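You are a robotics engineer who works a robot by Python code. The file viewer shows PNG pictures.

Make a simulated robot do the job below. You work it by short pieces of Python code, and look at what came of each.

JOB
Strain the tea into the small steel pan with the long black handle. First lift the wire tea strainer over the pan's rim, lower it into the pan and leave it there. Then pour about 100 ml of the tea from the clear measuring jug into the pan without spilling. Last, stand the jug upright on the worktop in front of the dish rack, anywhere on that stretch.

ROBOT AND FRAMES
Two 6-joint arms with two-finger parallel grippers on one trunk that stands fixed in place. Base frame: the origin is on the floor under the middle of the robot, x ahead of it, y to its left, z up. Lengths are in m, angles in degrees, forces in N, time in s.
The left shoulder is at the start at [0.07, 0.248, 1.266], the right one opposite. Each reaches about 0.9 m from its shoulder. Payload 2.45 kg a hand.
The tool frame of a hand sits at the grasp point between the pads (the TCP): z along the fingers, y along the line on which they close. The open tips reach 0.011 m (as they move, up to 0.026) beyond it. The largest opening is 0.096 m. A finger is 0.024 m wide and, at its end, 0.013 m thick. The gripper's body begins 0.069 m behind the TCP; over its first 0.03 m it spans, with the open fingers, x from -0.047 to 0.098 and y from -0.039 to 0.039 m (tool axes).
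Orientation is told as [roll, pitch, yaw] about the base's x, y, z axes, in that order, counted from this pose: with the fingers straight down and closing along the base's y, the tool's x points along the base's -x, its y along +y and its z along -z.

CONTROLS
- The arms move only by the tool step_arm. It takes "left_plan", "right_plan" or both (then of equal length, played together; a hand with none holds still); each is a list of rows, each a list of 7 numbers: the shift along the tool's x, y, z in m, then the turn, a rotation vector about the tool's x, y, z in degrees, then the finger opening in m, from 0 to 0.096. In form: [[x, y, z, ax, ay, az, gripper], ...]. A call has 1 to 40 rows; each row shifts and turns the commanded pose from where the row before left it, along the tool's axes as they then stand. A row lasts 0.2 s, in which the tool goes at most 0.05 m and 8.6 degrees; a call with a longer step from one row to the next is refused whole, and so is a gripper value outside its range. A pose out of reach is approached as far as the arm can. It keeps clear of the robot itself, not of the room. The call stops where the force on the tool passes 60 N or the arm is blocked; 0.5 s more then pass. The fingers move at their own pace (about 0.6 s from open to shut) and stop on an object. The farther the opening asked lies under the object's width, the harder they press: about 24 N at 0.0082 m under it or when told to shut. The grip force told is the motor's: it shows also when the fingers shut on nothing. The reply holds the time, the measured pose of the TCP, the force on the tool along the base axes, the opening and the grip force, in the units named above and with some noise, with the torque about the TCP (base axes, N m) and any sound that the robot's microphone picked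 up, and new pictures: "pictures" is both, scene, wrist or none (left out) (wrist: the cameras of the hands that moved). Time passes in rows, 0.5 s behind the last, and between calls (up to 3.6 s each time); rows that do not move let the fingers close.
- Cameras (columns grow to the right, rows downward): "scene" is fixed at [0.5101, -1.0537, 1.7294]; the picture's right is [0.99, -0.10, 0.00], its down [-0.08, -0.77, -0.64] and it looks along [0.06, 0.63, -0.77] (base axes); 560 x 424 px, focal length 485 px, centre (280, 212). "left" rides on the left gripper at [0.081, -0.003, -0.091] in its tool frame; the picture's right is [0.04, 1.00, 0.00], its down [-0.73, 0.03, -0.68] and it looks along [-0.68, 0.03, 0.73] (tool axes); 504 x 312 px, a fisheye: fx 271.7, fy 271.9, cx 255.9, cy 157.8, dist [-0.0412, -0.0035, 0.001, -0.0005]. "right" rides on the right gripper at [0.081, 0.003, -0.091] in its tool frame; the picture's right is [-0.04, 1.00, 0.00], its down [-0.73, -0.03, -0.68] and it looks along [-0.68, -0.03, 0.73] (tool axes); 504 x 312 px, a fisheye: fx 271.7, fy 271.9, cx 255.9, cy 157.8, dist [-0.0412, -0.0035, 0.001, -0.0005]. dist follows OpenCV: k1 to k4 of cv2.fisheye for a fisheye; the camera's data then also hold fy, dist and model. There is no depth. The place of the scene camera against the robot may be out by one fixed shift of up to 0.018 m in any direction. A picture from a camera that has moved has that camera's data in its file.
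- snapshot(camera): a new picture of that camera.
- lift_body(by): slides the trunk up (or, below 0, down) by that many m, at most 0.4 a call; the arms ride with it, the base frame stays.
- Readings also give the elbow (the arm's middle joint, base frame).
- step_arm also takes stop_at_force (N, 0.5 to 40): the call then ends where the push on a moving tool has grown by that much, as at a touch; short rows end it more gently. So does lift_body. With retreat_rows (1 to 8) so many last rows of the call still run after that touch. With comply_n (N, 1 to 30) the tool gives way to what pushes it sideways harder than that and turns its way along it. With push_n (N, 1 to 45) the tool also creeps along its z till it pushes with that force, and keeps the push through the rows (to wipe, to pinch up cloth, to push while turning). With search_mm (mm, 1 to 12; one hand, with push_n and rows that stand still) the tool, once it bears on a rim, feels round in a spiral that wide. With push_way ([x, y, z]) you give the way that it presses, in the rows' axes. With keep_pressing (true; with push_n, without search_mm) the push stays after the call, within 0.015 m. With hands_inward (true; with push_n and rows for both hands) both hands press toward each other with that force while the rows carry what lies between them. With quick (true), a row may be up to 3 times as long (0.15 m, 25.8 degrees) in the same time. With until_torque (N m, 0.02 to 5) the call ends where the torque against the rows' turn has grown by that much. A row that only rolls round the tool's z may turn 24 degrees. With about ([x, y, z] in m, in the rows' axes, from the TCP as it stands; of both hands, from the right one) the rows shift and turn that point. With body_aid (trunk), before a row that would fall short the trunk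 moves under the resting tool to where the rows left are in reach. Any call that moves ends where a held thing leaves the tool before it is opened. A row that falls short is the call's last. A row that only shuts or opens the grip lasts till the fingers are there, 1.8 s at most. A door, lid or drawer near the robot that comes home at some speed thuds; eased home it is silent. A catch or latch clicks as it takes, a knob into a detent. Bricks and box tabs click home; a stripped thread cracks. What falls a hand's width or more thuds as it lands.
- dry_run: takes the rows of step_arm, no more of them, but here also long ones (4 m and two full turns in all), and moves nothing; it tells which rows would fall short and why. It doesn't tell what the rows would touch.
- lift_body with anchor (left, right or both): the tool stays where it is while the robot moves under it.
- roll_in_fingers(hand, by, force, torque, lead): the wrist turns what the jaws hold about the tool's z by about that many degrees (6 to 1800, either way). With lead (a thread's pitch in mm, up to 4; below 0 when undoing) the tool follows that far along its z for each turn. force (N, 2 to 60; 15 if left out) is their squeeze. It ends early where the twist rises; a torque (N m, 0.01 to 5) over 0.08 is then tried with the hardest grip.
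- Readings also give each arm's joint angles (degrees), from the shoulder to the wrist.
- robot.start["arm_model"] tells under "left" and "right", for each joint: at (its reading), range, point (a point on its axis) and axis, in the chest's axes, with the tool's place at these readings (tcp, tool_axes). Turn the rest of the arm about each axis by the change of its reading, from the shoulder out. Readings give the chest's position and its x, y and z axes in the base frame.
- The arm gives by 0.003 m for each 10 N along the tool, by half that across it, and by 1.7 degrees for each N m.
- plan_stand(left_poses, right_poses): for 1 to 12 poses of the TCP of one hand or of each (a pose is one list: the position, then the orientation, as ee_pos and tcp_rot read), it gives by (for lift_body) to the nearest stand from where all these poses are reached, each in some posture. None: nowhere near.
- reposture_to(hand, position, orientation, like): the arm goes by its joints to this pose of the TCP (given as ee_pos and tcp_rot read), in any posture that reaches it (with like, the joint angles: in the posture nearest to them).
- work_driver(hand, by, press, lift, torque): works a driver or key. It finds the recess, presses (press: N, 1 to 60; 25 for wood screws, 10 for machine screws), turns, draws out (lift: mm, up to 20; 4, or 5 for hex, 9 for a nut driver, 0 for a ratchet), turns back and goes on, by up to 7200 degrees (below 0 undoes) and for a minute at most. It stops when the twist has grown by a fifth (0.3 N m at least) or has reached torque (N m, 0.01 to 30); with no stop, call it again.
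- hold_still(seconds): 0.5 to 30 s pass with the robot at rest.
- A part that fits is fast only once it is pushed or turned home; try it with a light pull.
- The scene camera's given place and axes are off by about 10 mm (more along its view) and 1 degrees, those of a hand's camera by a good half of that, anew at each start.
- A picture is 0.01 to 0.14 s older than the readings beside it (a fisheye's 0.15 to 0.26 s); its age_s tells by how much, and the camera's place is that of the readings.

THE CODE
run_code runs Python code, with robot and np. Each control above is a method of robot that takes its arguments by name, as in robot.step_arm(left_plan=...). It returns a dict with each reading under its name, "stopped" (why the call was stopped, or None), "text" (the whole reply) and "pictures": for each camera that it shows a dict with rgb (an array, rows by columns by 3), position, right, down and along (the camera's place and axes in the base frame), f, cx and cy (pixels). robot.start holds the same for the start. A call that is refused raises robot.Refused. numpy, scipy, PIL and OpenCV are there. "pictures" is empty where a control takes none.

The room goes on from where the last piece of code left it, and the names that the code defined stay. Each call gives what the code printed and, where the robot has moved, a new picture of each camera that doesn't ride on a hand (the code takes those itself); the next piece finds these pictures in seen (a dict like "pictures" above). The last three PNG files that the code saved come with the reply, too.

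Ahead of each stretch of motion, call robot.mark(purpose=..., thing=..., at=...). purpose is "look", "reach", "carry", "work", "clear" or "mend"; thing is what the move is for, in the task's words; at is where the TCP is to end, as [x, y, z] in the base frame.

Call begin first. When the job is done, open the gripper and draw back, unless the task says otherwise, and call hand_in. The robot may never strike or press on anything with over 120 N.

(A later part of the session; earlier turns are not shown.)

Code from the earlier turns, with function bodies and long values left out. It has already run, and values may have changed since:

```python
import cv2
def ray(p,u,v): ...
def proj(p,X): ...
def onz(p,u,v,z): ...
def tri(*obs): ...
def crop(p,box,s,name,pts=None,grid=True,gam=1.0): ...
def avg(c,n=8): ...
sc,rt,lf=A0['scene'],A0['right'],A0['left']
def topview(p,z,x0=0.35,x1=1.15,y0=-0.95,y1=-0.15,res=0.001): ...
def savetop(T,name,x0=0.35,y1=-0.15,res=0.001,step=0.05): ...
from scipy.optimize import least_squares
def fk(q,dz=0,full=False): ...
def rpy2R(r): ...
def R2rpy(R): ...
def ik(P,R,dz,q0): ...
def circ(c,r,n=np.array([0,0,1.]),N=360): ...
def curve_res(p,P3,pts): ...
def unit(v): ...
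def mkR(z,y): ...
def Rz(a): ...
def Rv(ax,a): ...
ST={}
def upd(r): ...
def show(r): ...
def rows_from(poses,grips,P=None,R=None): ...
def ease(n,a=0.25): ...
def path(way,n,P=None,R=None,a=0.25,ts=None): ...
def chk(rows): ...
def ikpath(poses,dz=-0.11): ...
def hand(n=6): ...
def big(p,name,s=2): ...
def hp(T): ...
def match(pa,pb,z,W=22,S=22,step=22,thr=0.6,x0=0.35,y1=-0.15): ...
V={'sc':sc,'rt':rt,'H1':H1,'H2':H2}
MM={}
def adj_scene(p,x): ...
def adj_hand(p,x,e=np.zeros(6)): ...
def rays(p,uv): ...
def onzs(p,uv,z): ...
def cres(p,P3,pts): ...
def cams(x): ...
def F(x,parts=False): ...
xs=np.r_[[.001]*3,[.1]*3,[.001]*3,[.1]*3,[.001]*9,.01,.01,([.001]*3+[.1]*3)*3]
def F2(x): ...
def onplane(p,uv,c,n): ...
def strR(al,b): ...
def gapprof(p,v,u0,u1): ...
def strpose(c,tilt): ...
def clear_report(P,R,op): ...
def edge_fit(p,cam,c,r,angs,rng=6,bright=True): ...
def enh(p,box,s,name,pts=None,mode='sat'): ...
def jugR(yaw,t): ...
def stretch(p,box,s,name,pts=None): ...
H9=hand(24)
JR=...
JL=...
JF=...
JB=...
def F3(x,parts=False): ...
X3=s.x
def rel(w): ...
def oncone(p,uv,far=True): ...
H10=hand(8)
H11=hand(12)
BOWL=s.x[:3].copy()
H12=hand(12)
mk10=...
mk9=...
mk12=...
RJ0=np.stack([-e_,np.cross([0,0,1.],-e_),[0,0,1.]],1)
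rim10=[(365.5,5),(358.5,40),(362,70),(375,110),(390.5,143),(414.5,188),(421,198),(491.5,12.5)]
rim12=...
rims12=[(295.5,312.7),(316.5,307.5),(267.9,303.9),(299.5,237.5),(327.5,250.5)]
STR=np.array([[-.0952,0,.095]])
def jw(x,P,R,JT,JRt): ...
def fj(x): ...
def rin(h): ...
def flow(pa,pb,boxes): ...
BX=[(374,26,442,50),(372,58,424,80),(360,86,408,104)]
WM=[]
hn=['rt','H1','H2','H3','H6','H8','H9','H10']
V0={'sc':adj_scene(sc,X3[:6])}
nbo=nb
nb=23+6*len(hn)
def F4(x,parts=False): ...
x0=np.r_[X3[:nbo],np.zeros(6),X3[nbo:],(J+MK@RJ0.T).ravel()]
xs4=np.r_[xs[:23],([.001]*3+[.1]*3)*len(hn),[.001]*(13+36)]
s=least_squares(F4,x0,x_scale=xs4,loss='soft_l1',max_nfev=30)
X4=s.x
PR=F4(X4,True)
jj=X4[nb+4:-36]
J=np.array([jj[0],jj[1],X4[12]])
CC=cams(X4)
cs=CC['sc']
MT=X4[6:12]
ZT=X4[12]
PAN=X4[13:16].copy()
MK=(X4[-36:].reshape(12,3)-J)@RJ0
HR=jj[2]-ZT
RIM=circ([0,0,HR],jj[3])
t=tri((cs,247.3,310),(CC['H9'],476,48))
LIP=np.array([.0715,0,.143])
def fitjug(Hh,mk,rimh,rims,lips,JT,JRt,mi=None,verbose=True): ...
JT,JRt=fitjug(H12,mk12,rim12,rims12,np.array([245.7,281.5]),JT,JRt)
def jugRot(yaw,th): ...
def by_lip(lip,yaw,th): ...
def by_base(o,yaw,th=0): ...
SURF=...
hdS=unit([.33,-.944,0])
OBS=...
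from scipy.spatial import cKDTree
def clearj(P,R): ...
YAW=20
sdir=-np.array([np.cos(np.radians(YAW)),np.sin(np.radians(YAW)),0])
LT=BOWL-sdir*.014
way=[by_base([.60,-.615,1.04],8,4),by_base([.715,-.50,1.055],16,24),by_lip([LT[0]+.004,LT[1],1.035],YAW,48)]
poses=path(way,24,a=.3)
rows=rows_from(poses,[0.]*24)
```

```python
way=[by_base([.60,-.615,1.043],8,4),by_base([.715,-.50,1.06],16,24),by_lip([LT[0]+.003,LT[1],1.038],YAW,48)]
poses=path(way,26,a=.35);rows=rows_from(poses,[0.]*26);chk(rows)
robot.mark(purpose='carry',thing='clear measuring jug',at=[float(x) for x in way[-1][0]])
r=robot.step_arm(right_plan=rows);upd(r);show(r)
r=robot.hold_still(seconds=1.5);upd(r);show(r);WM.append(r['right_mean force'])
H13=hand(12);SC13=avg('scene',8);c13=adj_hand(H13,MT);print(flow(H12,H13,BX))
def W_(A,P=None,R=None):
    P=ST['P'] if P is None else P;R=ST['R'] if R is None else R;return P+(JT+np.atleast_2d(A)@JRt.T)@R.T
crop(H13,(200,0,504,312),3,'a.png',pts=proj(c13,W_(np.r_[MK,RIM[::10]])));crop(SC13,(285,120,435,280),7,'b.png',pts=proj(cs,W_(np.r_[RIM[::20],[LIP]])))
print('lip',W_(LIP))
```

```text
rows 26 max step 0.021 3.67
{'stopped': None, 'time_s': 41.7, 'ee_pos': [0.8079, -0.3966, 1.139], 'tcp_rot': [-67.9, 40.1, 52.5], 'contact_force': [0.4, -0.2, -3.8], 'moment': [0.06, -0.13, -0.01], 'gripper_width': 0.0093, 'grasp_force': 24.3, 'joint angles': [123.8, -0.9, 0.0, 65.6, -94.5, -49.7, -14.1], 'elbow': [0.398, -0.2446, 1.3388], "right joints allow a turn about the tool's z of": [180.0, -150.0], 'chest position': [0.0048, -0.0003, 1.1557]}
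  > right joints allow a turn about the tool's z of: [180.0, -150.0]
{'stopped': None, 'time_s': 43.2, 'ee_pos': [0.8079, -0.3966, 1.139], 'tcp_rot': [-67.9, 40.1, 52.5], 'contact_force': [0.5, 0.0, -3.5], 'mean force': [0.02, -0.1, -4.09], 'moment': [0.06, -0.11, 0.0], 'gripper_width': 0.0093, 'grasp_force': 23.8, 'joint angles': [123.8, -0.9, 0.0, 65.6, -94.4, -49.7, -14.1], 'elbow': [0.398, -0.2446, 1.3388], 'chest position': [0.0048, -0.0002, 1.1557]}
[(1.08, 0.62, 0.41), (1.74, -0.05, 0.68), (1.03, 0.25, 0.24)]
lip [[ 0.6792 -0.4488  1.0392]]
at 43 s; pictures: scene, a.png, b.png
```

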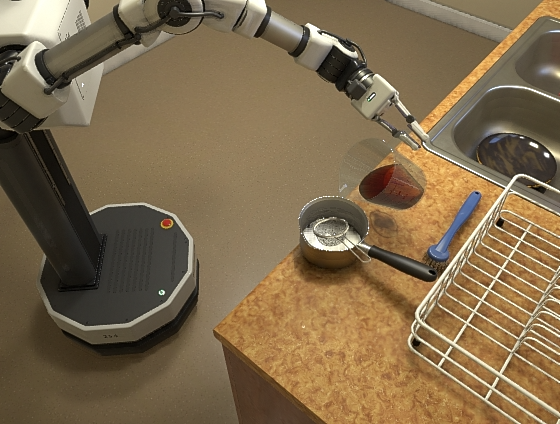

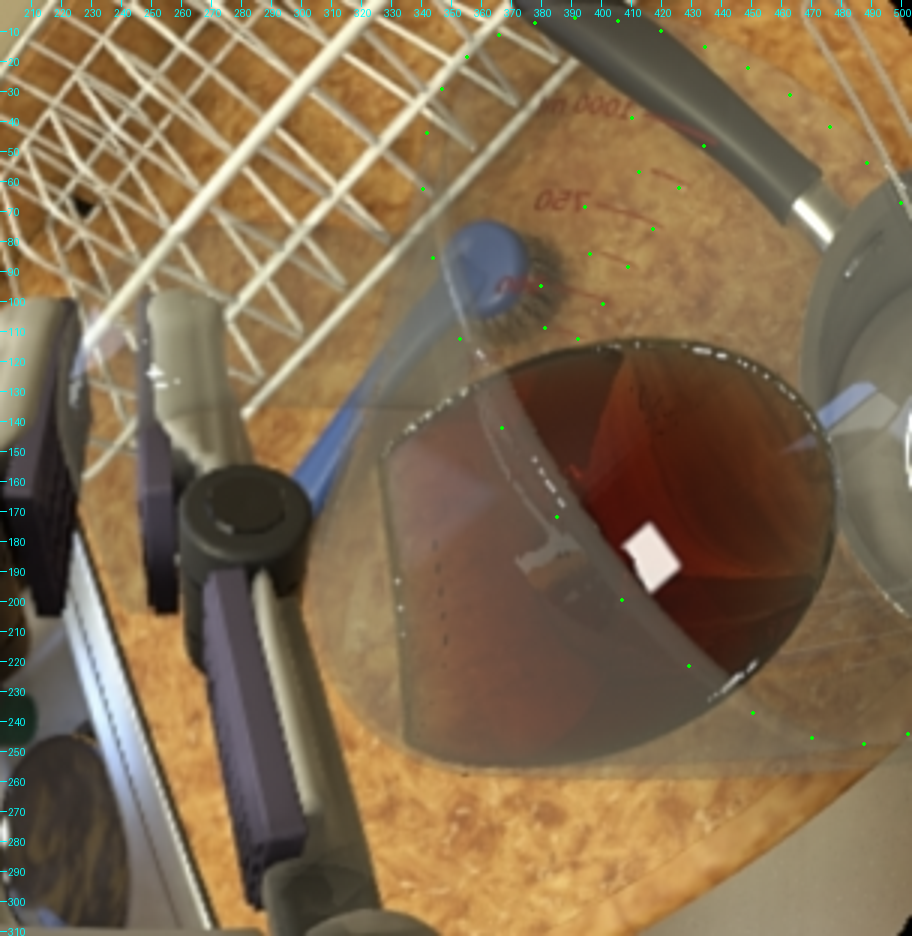

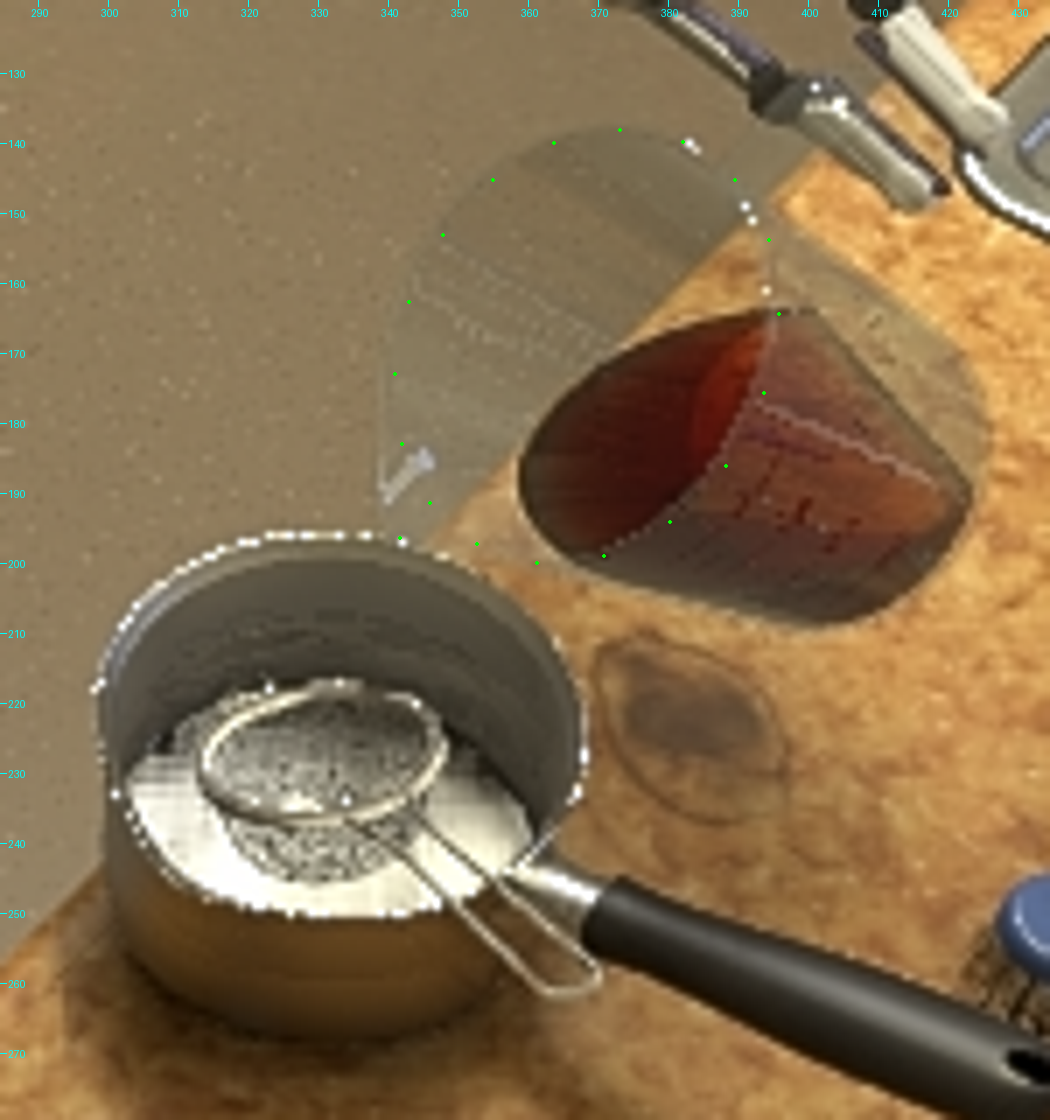

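```python
crop(H13,(370,20,450,120),10,'a.png',gam=.9);crop(H13,(300,95,504,275),6,'b.png')
```

```text
at 43 s; pictures: a.png, b.png
```

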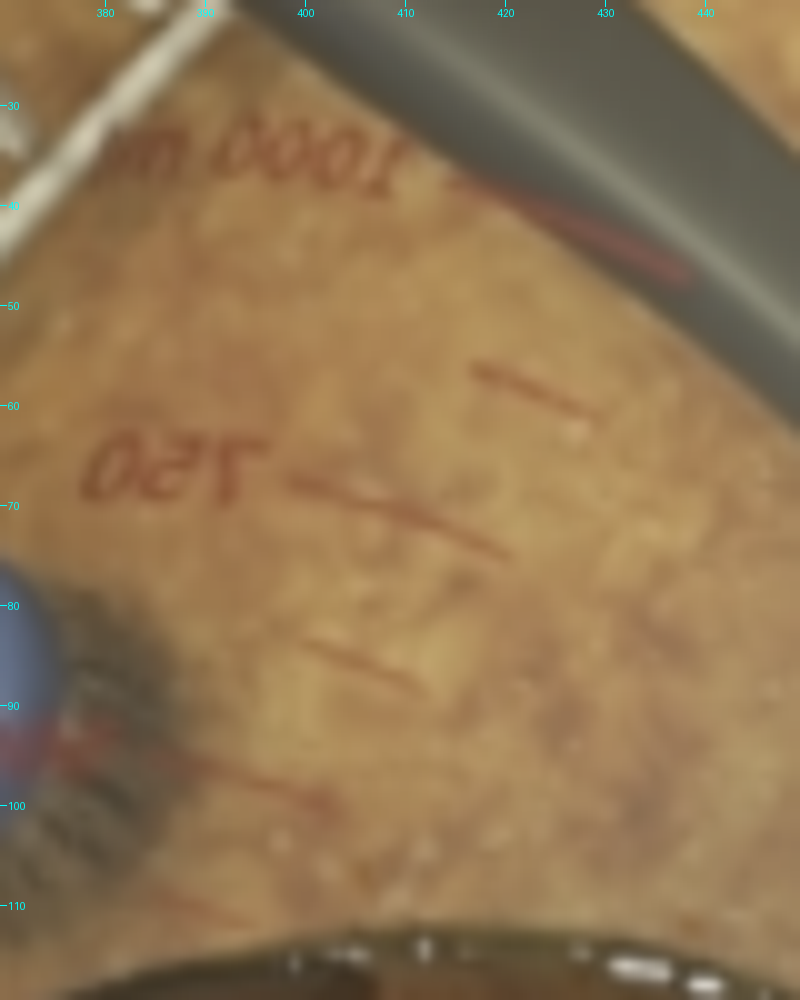

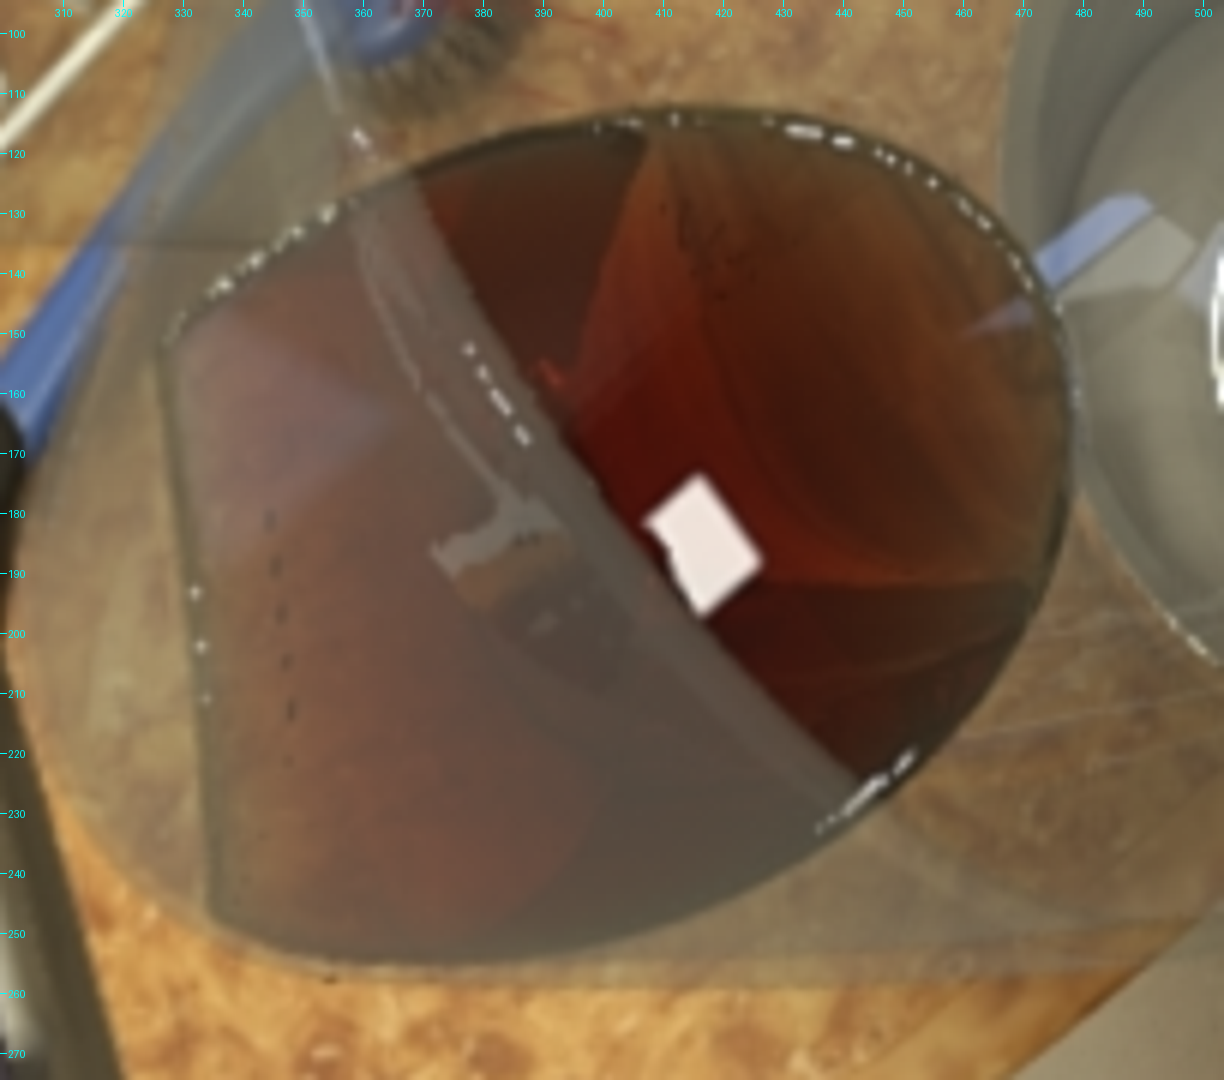

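```python
def camB(p): return np.stack([p['right'],p['down'],p['along']],1)
for k,Hh in [('H9',H9),('H10',H10),('H11',H11),('H12',H12),('H13',H13)]:
    print(k,Hh['R'].T@(Hh['position']-Hh['P']),(Hh['R'].T@camB(Hh)).ravel().round(3))
c12=adj_hand(H12,MT)
JC=camB(c12).T@(H12['P']+H12['R']@JT-c12['position']);JRc=camB(c12).T@H12['R']@JRt
def jug_from_cam(c): return c['position']+camB(c)@JC,camB(c)@JRc
o13,R13=jug_from_cam(c13);print('lip via cam',o13+R13@LIP,R13[:,2],np.degrees(np.arccos(R13[2,2])))
def rin(h): return np.interp(h,[0,.039,.055,.0834,.1226,.145],[.0472,.0503,.0516,.0538,.0567,.0578])
def outline(o,Rj,zl,hf):
    ph=np.linspace(0,2*np.pi,720,endpoint=False);u=Rj[2];hs=np.zeros_like(ph)+.05
    for _ in range(8): hs=np.clip((zl-o[2]-rin(hs)*(np.cos(ph)*u[0]+np.sin(ph)*u[1]))/u[2],-1,.16)
    Pj=np.stack([rin(hs)*np.cos(ph),rin(hs)*np.sin(ph),hs],1)
    low=hs<hf
    if low.any():
        uh=unit([u[0],u[1],0]);pp=np.array([-uh[1],uh[0],0]);dd=(zl-o[2]-hf*u[2])/np.hypot(u[0],u[1])
        Pj[low]=uh*dd+np.outer(Pj[low]@pp,pp)*np.sqrt(max(rin(hf)**2-dd**2,0))/np.abs(Pj[low]@pp).max()+[0,0,hf]
    return o+Pj@Rj.T
rng=np.random.default_rng(0);Q=rng.uniform([-.06,-.06,0],[.06,.06,.145],(1500000,3));Q=Q[np.hypot(Q[:,0],Q[:,1])<rin(Q[:,2])];dV=.12*.12*.145/1500000*1e6
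def vol(o,Rj,zl,hf): return ((Q@Rj[2]+o[2]<zl)&(Q[:,2]>hf)).sum()*dV
for hf in (.004,.007): print(hf,[round(((Q[:,2]<h_)&(Q[:,2]>hf)).sum()*dV) for h_ in (.0383,.055,.0697,.0834,.0968,.1098,.1226)])
ol13=[(419.5,112.2),(446.2,117.5),(467.8,134.5),(478.5,163),(474.8,192.8),(459.5,214.5),(386.2,116.3),(356.2,128),(333,142),(326.3,160),(330.5,200),(333.8,240)]
def fitlevel(c,pts,hf=None,z0=None):
    o,Rj=jug_from_cam(c);z0=(o+Rj@LIP)[2]-.02 if z0 is None else z0
    s=least_squares(lambda x:np.r_[cres(c,outline(o,Rj,x[0],x[1]),pts),0 if hf is None else (x[1]-hf)/1e-5],[z0,.006],x_scale=[.001,.001],diff_step=None)
    print('level',s.x,'below lip',round((o+Rj@LIP)[2]-s.x[0],4),'tilt',round(np.degrees(np.arccos(Rj[2,2])),1),'res',s.fun.round(1),'vol',round(vol(o,Rj,*s.x)));return s.x
x13=fitlevel(c13,ol13);fitlevel(c13,ol13[:9],hf=.006)
ols=[(358.3,188),(363,177),(375,168.5),(362,196.5),(390,164),(405,167),(420,185)]
print(cres(cs,outline(o13,R13,*x13),ols).round(1))
```

```text
H9 [ 0.0797  0.0044 -0.0918] [-0.04  -0.734 -0.678  0.999 -0.028 -0.028  0.002 -0.678  0.735]
H10 [ 0.0799  0.0044 -0.0897] [-0.039 -0.734 -0.678  0.999 -0.029 -0.027 -0.    -0.678  0.735]
H11 [ 0.0799  0.0028 -0.091 ] [-0.04  -0.733 -0.679  0.999 -0.031 -0.025 -0.002 -0.679  0.734]
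H12 [ 0.0796  0.0043 -0.0894] [-0.041 -0.733 -0.679  0.999 -0.03  -0.028  0.    -0.679  0.734]
H13 [ 0.0814  0.0051 -0.0921] [-0.041 -0.734 -0.678  0.999 -0.029 -0.029  0.002 -0.679  0.734]
lip via cam [ 0.6764 -0.4482  1.0407] [-0.6959 -0.2556  0.6711] 47.849093297208185
0.004 [258, 393, 519, 642, 766, 891, 1019]
0.007 [237, 372, 498, 620, 745, 870, 997]
level [1.0197 0.0035] below lip 0.0209 tilt 47.8 res [ 0.2  0.3 -0.7 -0.9  0.8 -0.8  0.3  0.8  2.4 -0.1  0.1 -0.   0. ] vol 247
level [1.0197 0.006 ] below lip 0.0209 tilt 47.8 res [ 0.2  0.3 -0.7 -0.9  0.8 -0.8  0.3  0.8  2.4  0. ] vol 233
[ 0.1  0.2  0.3  0.1  0.3  0.4 -0.4]
at 43 s; pictures: none, as the robot has not moved
```

```python
JT=ST['R'].T@(o13-ST['P']);JRt=ST['R'].T@R13
BOWL=np.array([.6632,-.4533,.9555]);LT=BOWL-sdir*.014;LT[2]=1.014
for th in (56,58,60,62,64,66,68):
    Rj=jugRot(YAW,th);o=LT-Rj@LIP;print(th,round(vol(o,Rj,LT[2],.006)),round(vol(o,Rj,(o+Rj@[.0564,0,.118])[2],.006)),clearj(*by_lip(LT,YAW,th)))
ths=[48.5,49.8,51.4,53.1,54.7,56.1,57.2,58.1,58.8,59.5,60.1,60.7,61.2,61.7,62]
L0=o13+R13@LIP
poses=[]
for th in ths:
    k=min(1,(th-47.85)/(59.5-47.85));poses.append(by_lip(L0*(1-k)+LT*k,YAW,th))
print([clearj(*p)[0]['rim'] for p in poses])
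rows=rows_from(poses,[0.]*len(poses));chk(rows)
robot.mark(purpose='work',thing='pour the tea from the clear measuring jug into the pan',at=[float(x) for x in poses[-1][0]])
r=robot.step_arm(right_plan=rows,pictures='both');upd(r);show(r)
H14=dict(r['pictures']['right']);SC14=r['pictures']['scene']
crop(H14,(290,60,504,290),5,'a.png');crop(SC14,(285,130,435,280),7,'b.png')
```

```text
56 292 275 ({'rim': 0.014, 'strh': 0.056, 'panh': 0.055, 'brush': 0.099}, 0.956)
58 251 246 ({'rim': 0.016, 'strh': 0.056, 'panh': 0.056, 'brush': 0.1}, 0.961)
60 212 219 ({'rim': 0.018, 'strh': 0.056, 'panh': 0.057, 'brush': 0.102}, 0.965)
62 176 192 ({'rim': 0.02, 'strh': 0.056, 'panh': 0.057, 'brush': 0.105}, 0.97)
64 143 167 ({'rim': 0.023, 'strh': 0.056, 'panh': 0.058, 'brush': 0.107}, 0.975)
66 113 144 ({'rim': 0.025, 'strh': 0.056, 'panh': 0.058, 'brush': 0.109}, 0.98)
68 85 122 ({'rim': 0.027, 'strh': 0.056, 'panh': 0.059, 'brush': 0.112}, 0.985)
[0.025, 0.025, 0.024, 0.023, 0.022, 0.02, 0.019, 0.019, 0.018, 0.018, 0.018, 0.019, 0.02, 0.02, 0.02]
rows 15 max step 0.0033 1.7
{'stopped': None, 'time_s': 46.3, 'ee_pos': [0.781, -0.4049, 1.1419], 'tcp_rot': [-77.0, 28.3, 47.5], 'contact_force': [-0.1, 0.3, -3.0], 'moment': [0.03, -0.01, -0.02], 'gripper_width': 0.0093, 'grasp_force': 24.1, 'joint angles': [128.3, 0.6, 0.0, 78.5, -110.7, -51.5, 14.4], 'elbow': [0.3834, -0.2526, 1.3649], "right joints allow a turn about the tool's z of": [150.0, -180.0], 'chest position': [0.0047, -0.0003, 1.1557]}
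  > right joints allow a turn about the tool's z of: [150.0, -180.0]
at 46 s; pictures: scene, a.png, b.png
```

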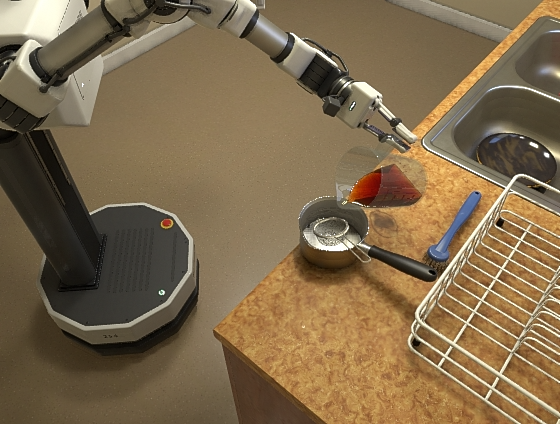

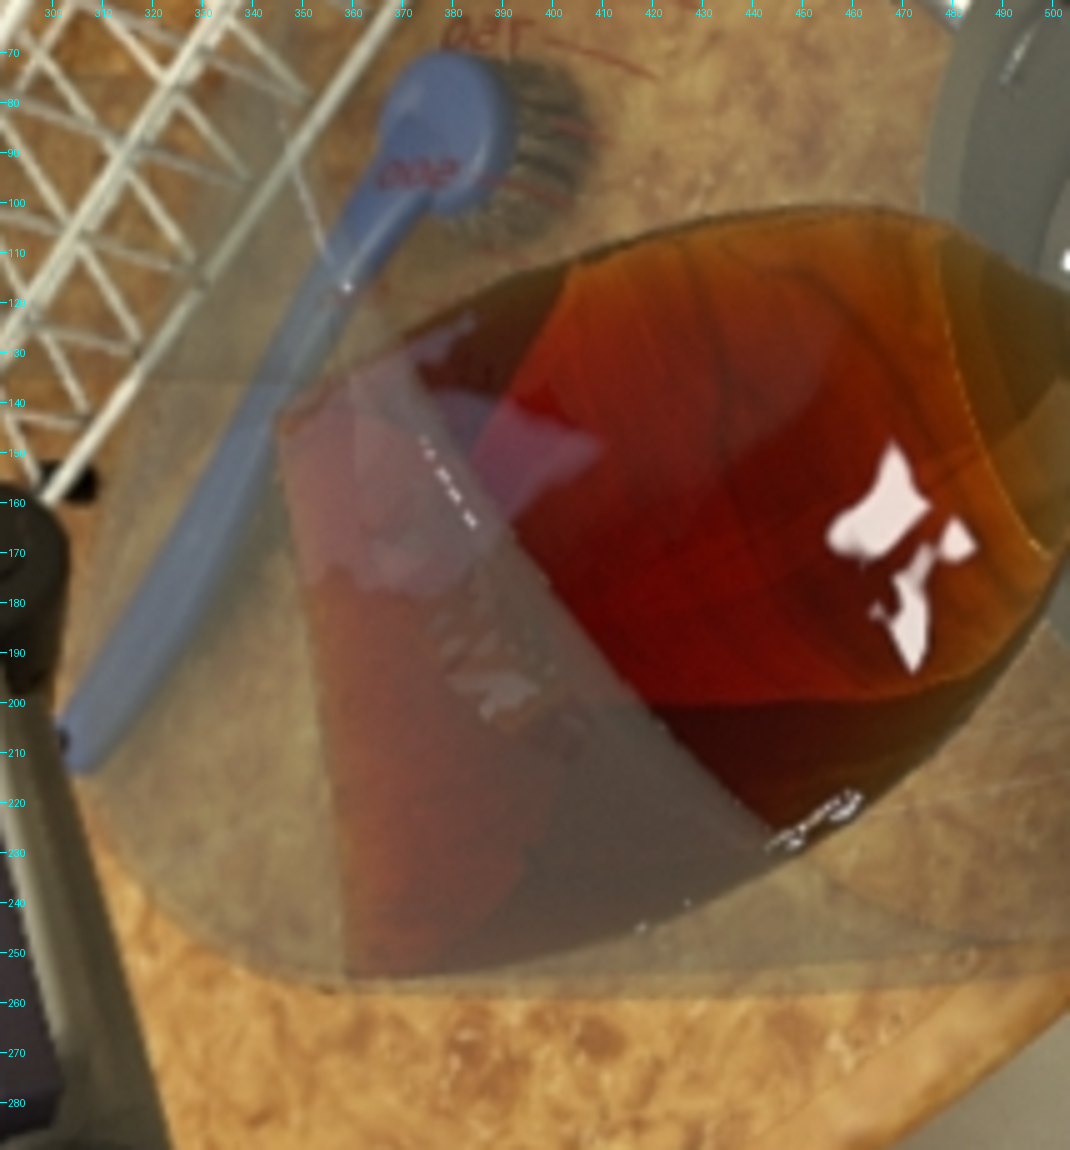

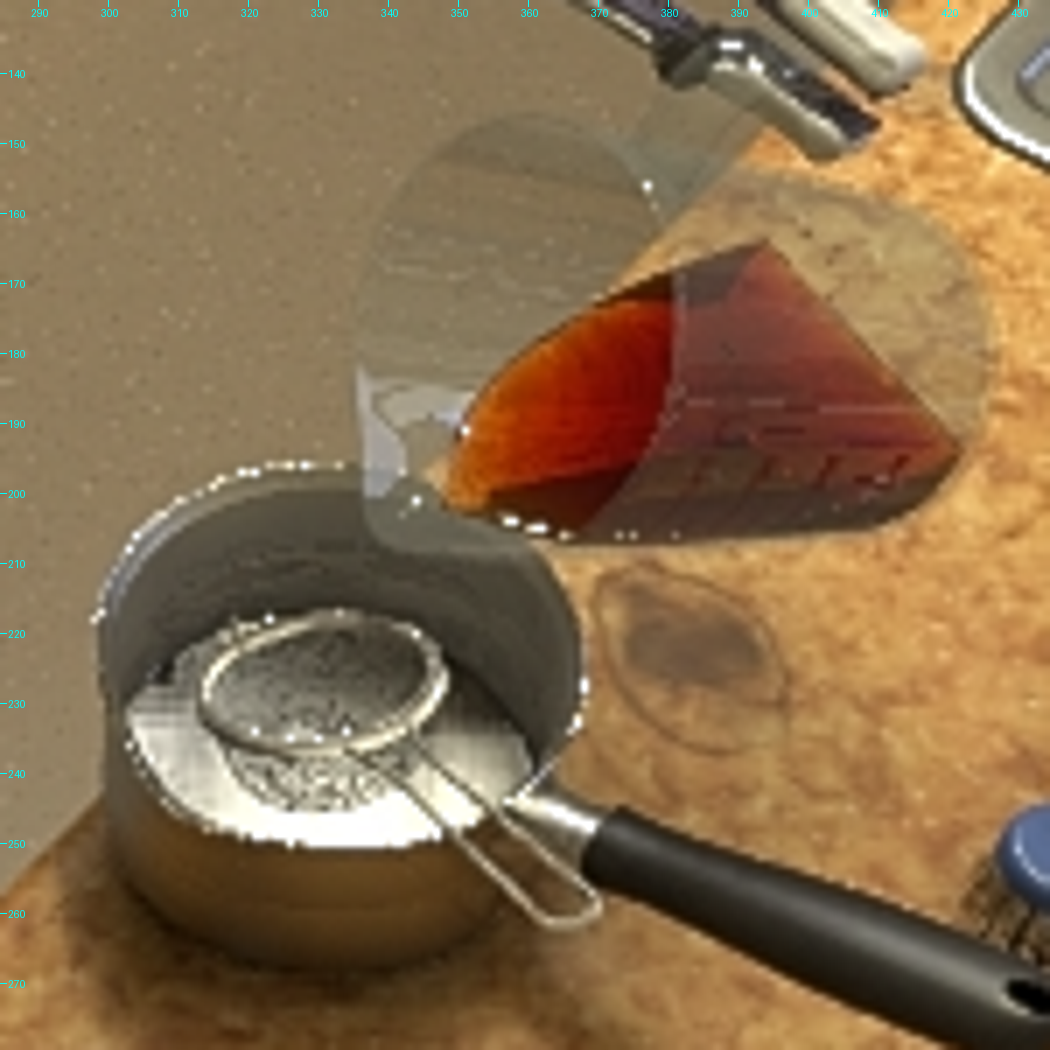

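```python
H14=hand(6);SC14=avg('scene',6);c14=adj_hand(H14,MT)
ol14=[(460,100.2),(430,103),(400,112.5),(370,126),(350,139),(480,105),(500,117),(346.5,155),(354,205),(358.5,245),(480,206),(495,185),(460,222)]
x14=fitlevel(c14,ol14);x14b=fitlevel(c14,ol14[:7]+ol14[10:],hf=.006)
o14,R14=jug_from_cam(c14);print('lip',o14+R14@LIP)
ol=outline(o14,R14,*x14);print('front h',((ol-o14)@R14)[:,2].max())
for th in (62,64,66,68,70,72,74,76):
    Rj=jugRot(YAW,th);o=LT-Rj@LIP;print(th,[round(vol(o,Rj,(o+Rj@w)[2],.006)) for w in ([.0571,0,.13],[.0575,0,.138],[.0578,0,.145])])
crop(SC14,(320,160,400,240),12,'b.png',pts=proj(cs,ol[::12]));crop(H14,(290,60,504,290),5,'a.png',pts=proj(c14,ol[::12]))
```

```text
level [1.0171 0.0045] below lip -0.0037 tilt 61.7 res [ 1.3  1.3  1.   1.8  1.6 -0.1  0.2  1.4  0.  -1.3 -1.5 -3.1 -2.   0. ] vol 225
level [1.0171 0.006 ] below lip -0.0037 tilt 61.7 res [ 1.3  1.3  1.   1.8  1.6 -0.1  0.2 -1.5 -3.1 -2.   0. ] vol 219
lip [ 0.6771 -0.4497  1.0134]
front h 0.1232658126249217
62 [247, 289, 328]
64 [216, 253, 288]
66 [186, 219, 250]
68 [158, 186, 213]
70 [132, 156, 179]
72 [108, 127, 146]
74 [85, 101, 117]
76 [65, 77, 89]
at 47 s; pictures: b.png, a.png
```

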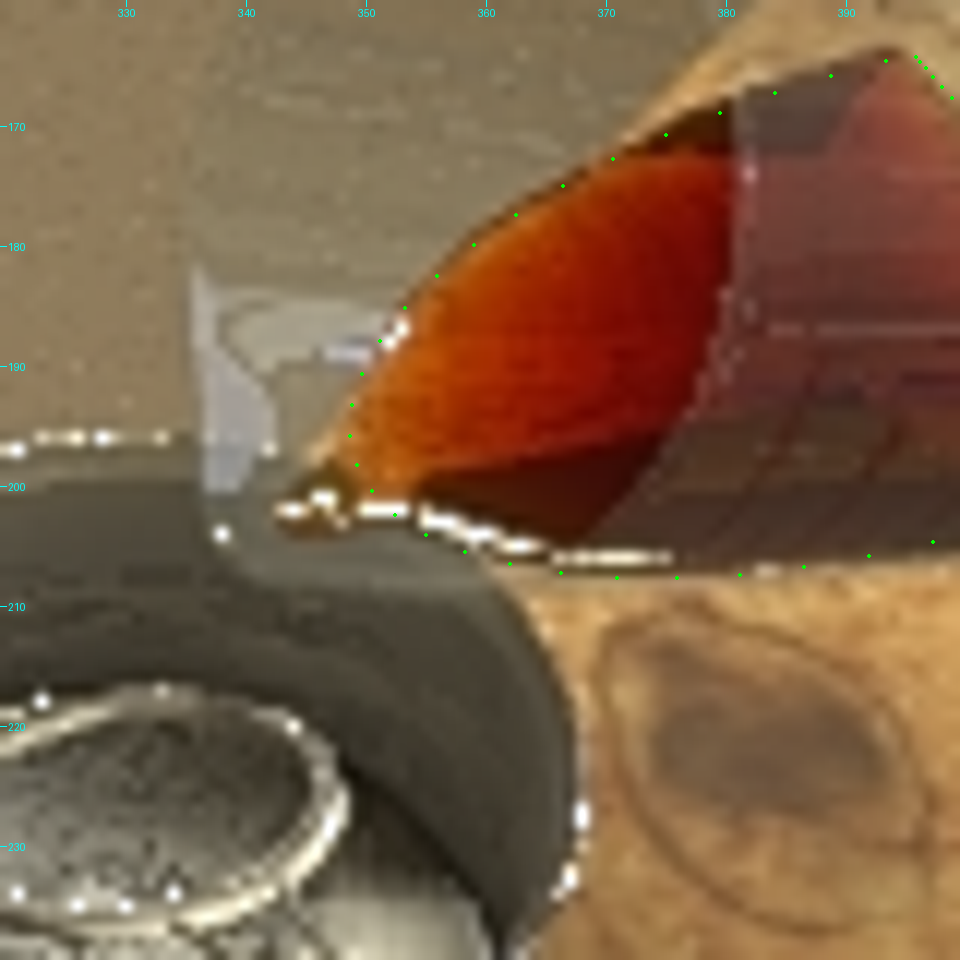

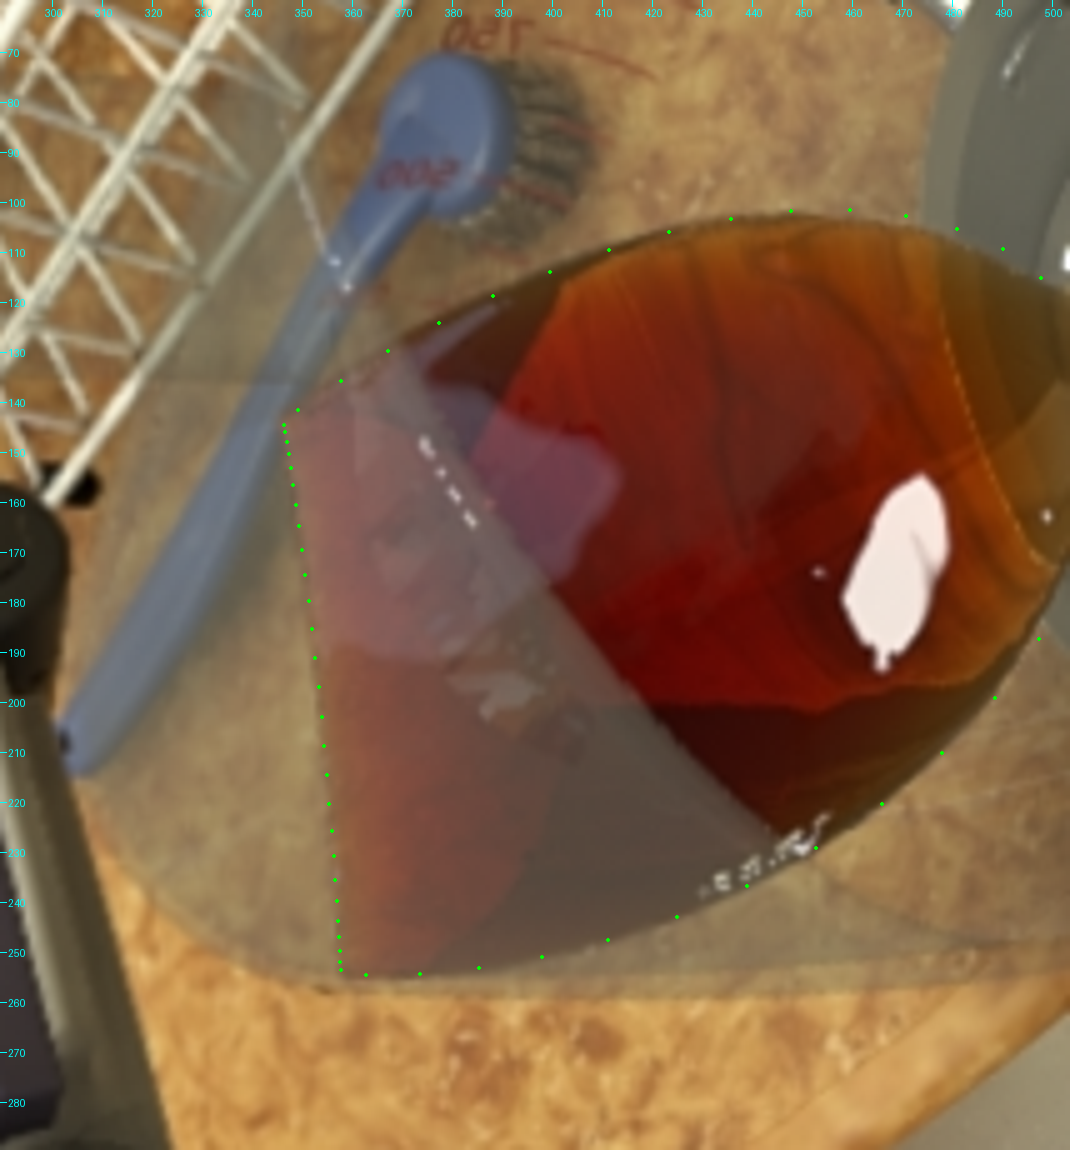

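```python
JT=ST['R'].T@(o14-ST['P']);JRt=ST['R'].T@R14
LT2=LT.copy();LT2[2]=1.011;L0=o14+R14@LIP
ths=np.linspace(62.3,66.5,8);poses=[by_lip(L0+(LT2-L0)*(i+1)/8,YAW,th) for i,th in enumerate(ths)]
rows=rows_from(poses,[0.]*len(poses));chk(rows)
r=robot.step_arm(right_plan=rows,pictures='both');upd(r);show(r)
H15=dict(r['pictures']['right']);SC15=r['pictures']['scene']
crop(H15,(290,60,504,290),5,'a.png');crop(SC15,(285,130,435,280),7,'b.png')
```

```text
rows 8 max step 0.0017 0.68
{'stopped': None, 'time_s': 49.0, 'ee_pos': [0.7698, -0.4106, 1.1487], 'tcp_rot': [-78.8, 23.4, 47.0], 'contact_force': [0.2, -0.8, -3.5], 'moment': [0.02, 0.0, 0.03], 'gripper_width': 0.0093, 'grasp_force': 23.7, 'joint angles': [130.5, 1.4, 0.0, 82.8, -115.1, -52.3, 22.9], 'elbow': [0.3747, -0.2575, 1.3773], "right joints allow a turn about the tool's z of": [150.0, -190.0], 'chest position': [0.0045, -0.0003, 1.1557]}
  > right joints allow a turn about the tool's z of: [150.0, -190.0]
at 49 s; pictures: scene, a.png, b.png
```

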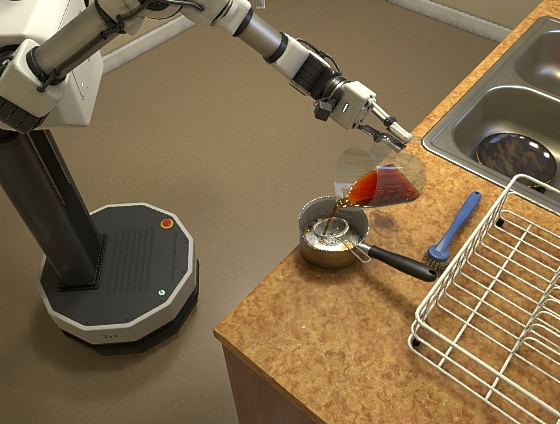

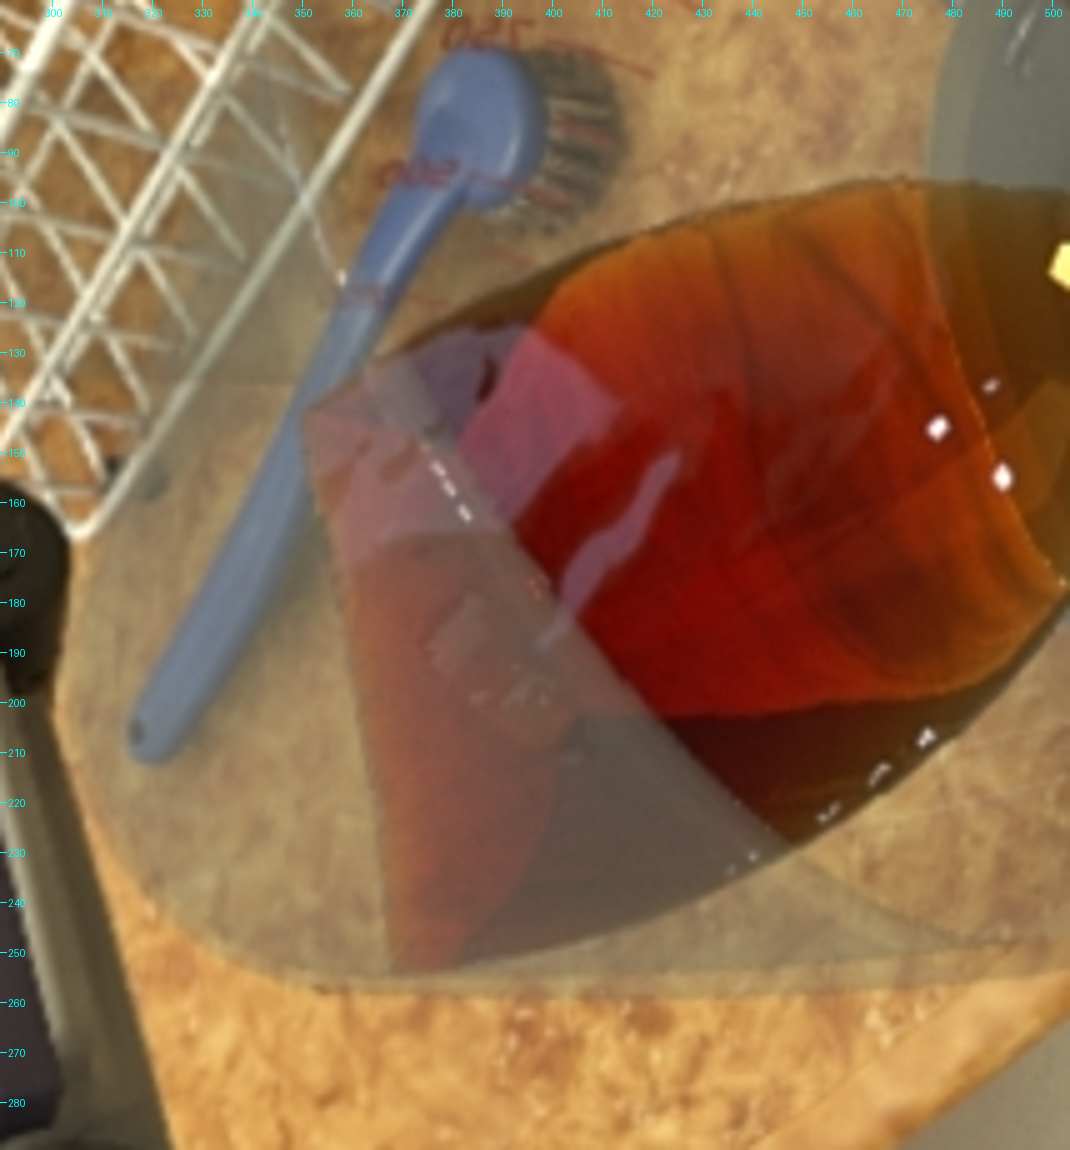

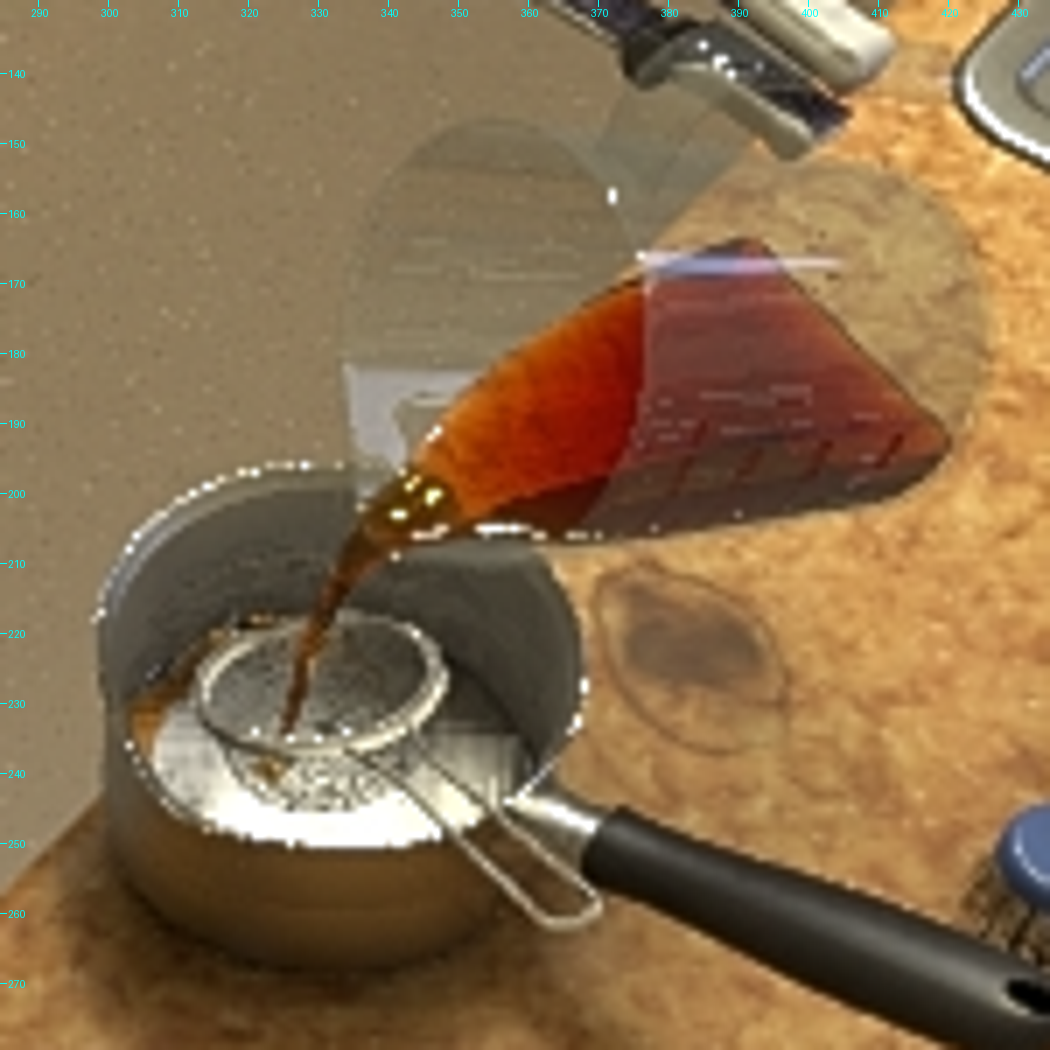

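```python
def edges(p,c,zl,hf=.004,S=7):
    o,Rj=jug_from_cam(c);uv=proj(c,outline(o,Rj,zl,hf));img=np.asarray(p['rgb']).astype(np.float32);g=cv2.GaussianBlur(img[...,1],(0,0),.8)
    cen=uv.mean(0);out=[]
    for i in range(0,720,6):
        x=uv[i];t=uv[(i+2)%720]-uv[i-2]
        if np.linalg.norm(t)<1e-6: continue
        t=t/np.linalg.norm(t);nr=np.array([t[1],-t[0]]);nr*=np.sign(nr@(x-cen))
        far=(nr[1]<-.5 and 395<x[0]<472);near=(nr[1]>.5 and 425<x[0]<490);ch=(nr[0]<-.9 and 178<x[1]<238)
        if not(far or near or ch): continue
        ss=np.arange(-S,S+.01,.25);P_=(x+ss[:,None]*nr)[:,None]+np.arange(-2,3)[None,:,None]*t;P_=P_.astype(np.float32)
        v=cv2.remap(g,P_[...,0],P_[...,1],cv2.INTER_LINEAR).mean(1);d=v[4:]-v[:-4];k=d.argmax()
        out.append((x+ss[k+2]*nr,'f' if far else 'n' if near else 'c'))
    return out
def measure(p,z0,hf=.004,verbose=True):
    c=adj_hand(p,MT);o,Rj=jug_from_cam(c);lipz=(o+Rj@LIP)[2];zl=lipz+z0
    for it in range(3):
        e=edges(p,c,zl,hf,S=9 if it==0 else 6);pts=np.array([q[0] for q in e])
        s=least_squares(lambda x:cres(c,outline(o,Rj,x[0],hf),pts),[zl],x_scale=[.001],loss='soft_l1');zl=s.x[0]
    per={}
    for k in 'fnc':
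        pk=np.array([q[0] for q in e if q[1]==k])
        if len(pk)>1: per[k]=round(vol(o,Rj,least_squares(lambda x:cres(c,outline(o,Rj,x[0],hf),pk),[zl],x_scale=[.001],loss='soft_l1').x[0],hf))
    v=vol(o,Rj,zl,hf)
    if verbose: print('tilt',round(np.degrees(np.arccos(Rj[2,2])),2),'head',round(zl-lipz,4),'vol',round(v),per)
    return v,zl-lipz,pts
measure(H13,-.021);measure(H14,.0037);v,hd_,pts=measure(H15,.009)
crop(H15,(290,60,504,290),4,'a.png',pts=pts)
r=robot.hold_still(seconds=1.5);upd(r);show(r)
H16=robot.snapshot(camera='right')['pictures']['right'];SC16=robot.snapshot(camera='scene')['pictures']['scene'];measure(H16,.007)
crop(SC16,(285,130,435,280),7,'b.png')
```

```text
tilt 47.85 head -0.0206 vol 247 {'f': 245, 'n': 241, 'c': 249}
tilt 61.74 head 0.0036 vol 226 {'f': 226, 'n': 224, 'c': 227}
tilt 66.82 head 0.0107 vol 209 {'f': 208, 'n': 190, 'c': 214}
{'stopped': None, 'time_s': 54.3, 'ee_pos': [0.7693, -0.4101, 1.1492], 'tcp_rot': [-78.8, 23.4, 47.0], 'contact_force': [0.5, -0.3, -3.0], 'mean force': [-0.04, -0.09, -3.4], 'moment': [-0.02, 0.04, 0.01], 'gripper_width': 0.0093, 'grasp_force': 23.5, 'joint angles': [130.5, 1.4, 0.0, 82.8, -115.0, -52.3, 22.8], 'elbow': [0.3778, -0.2579, 1.3744], 'chest position': [0.0045, -0.0003, 1.1557]}
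tilt 66.75 head 0.0059 vol 159 {'f': 155, 'n': 156, 'c': 163}
at 55 s; pictures: scene, a.png, b.png
```

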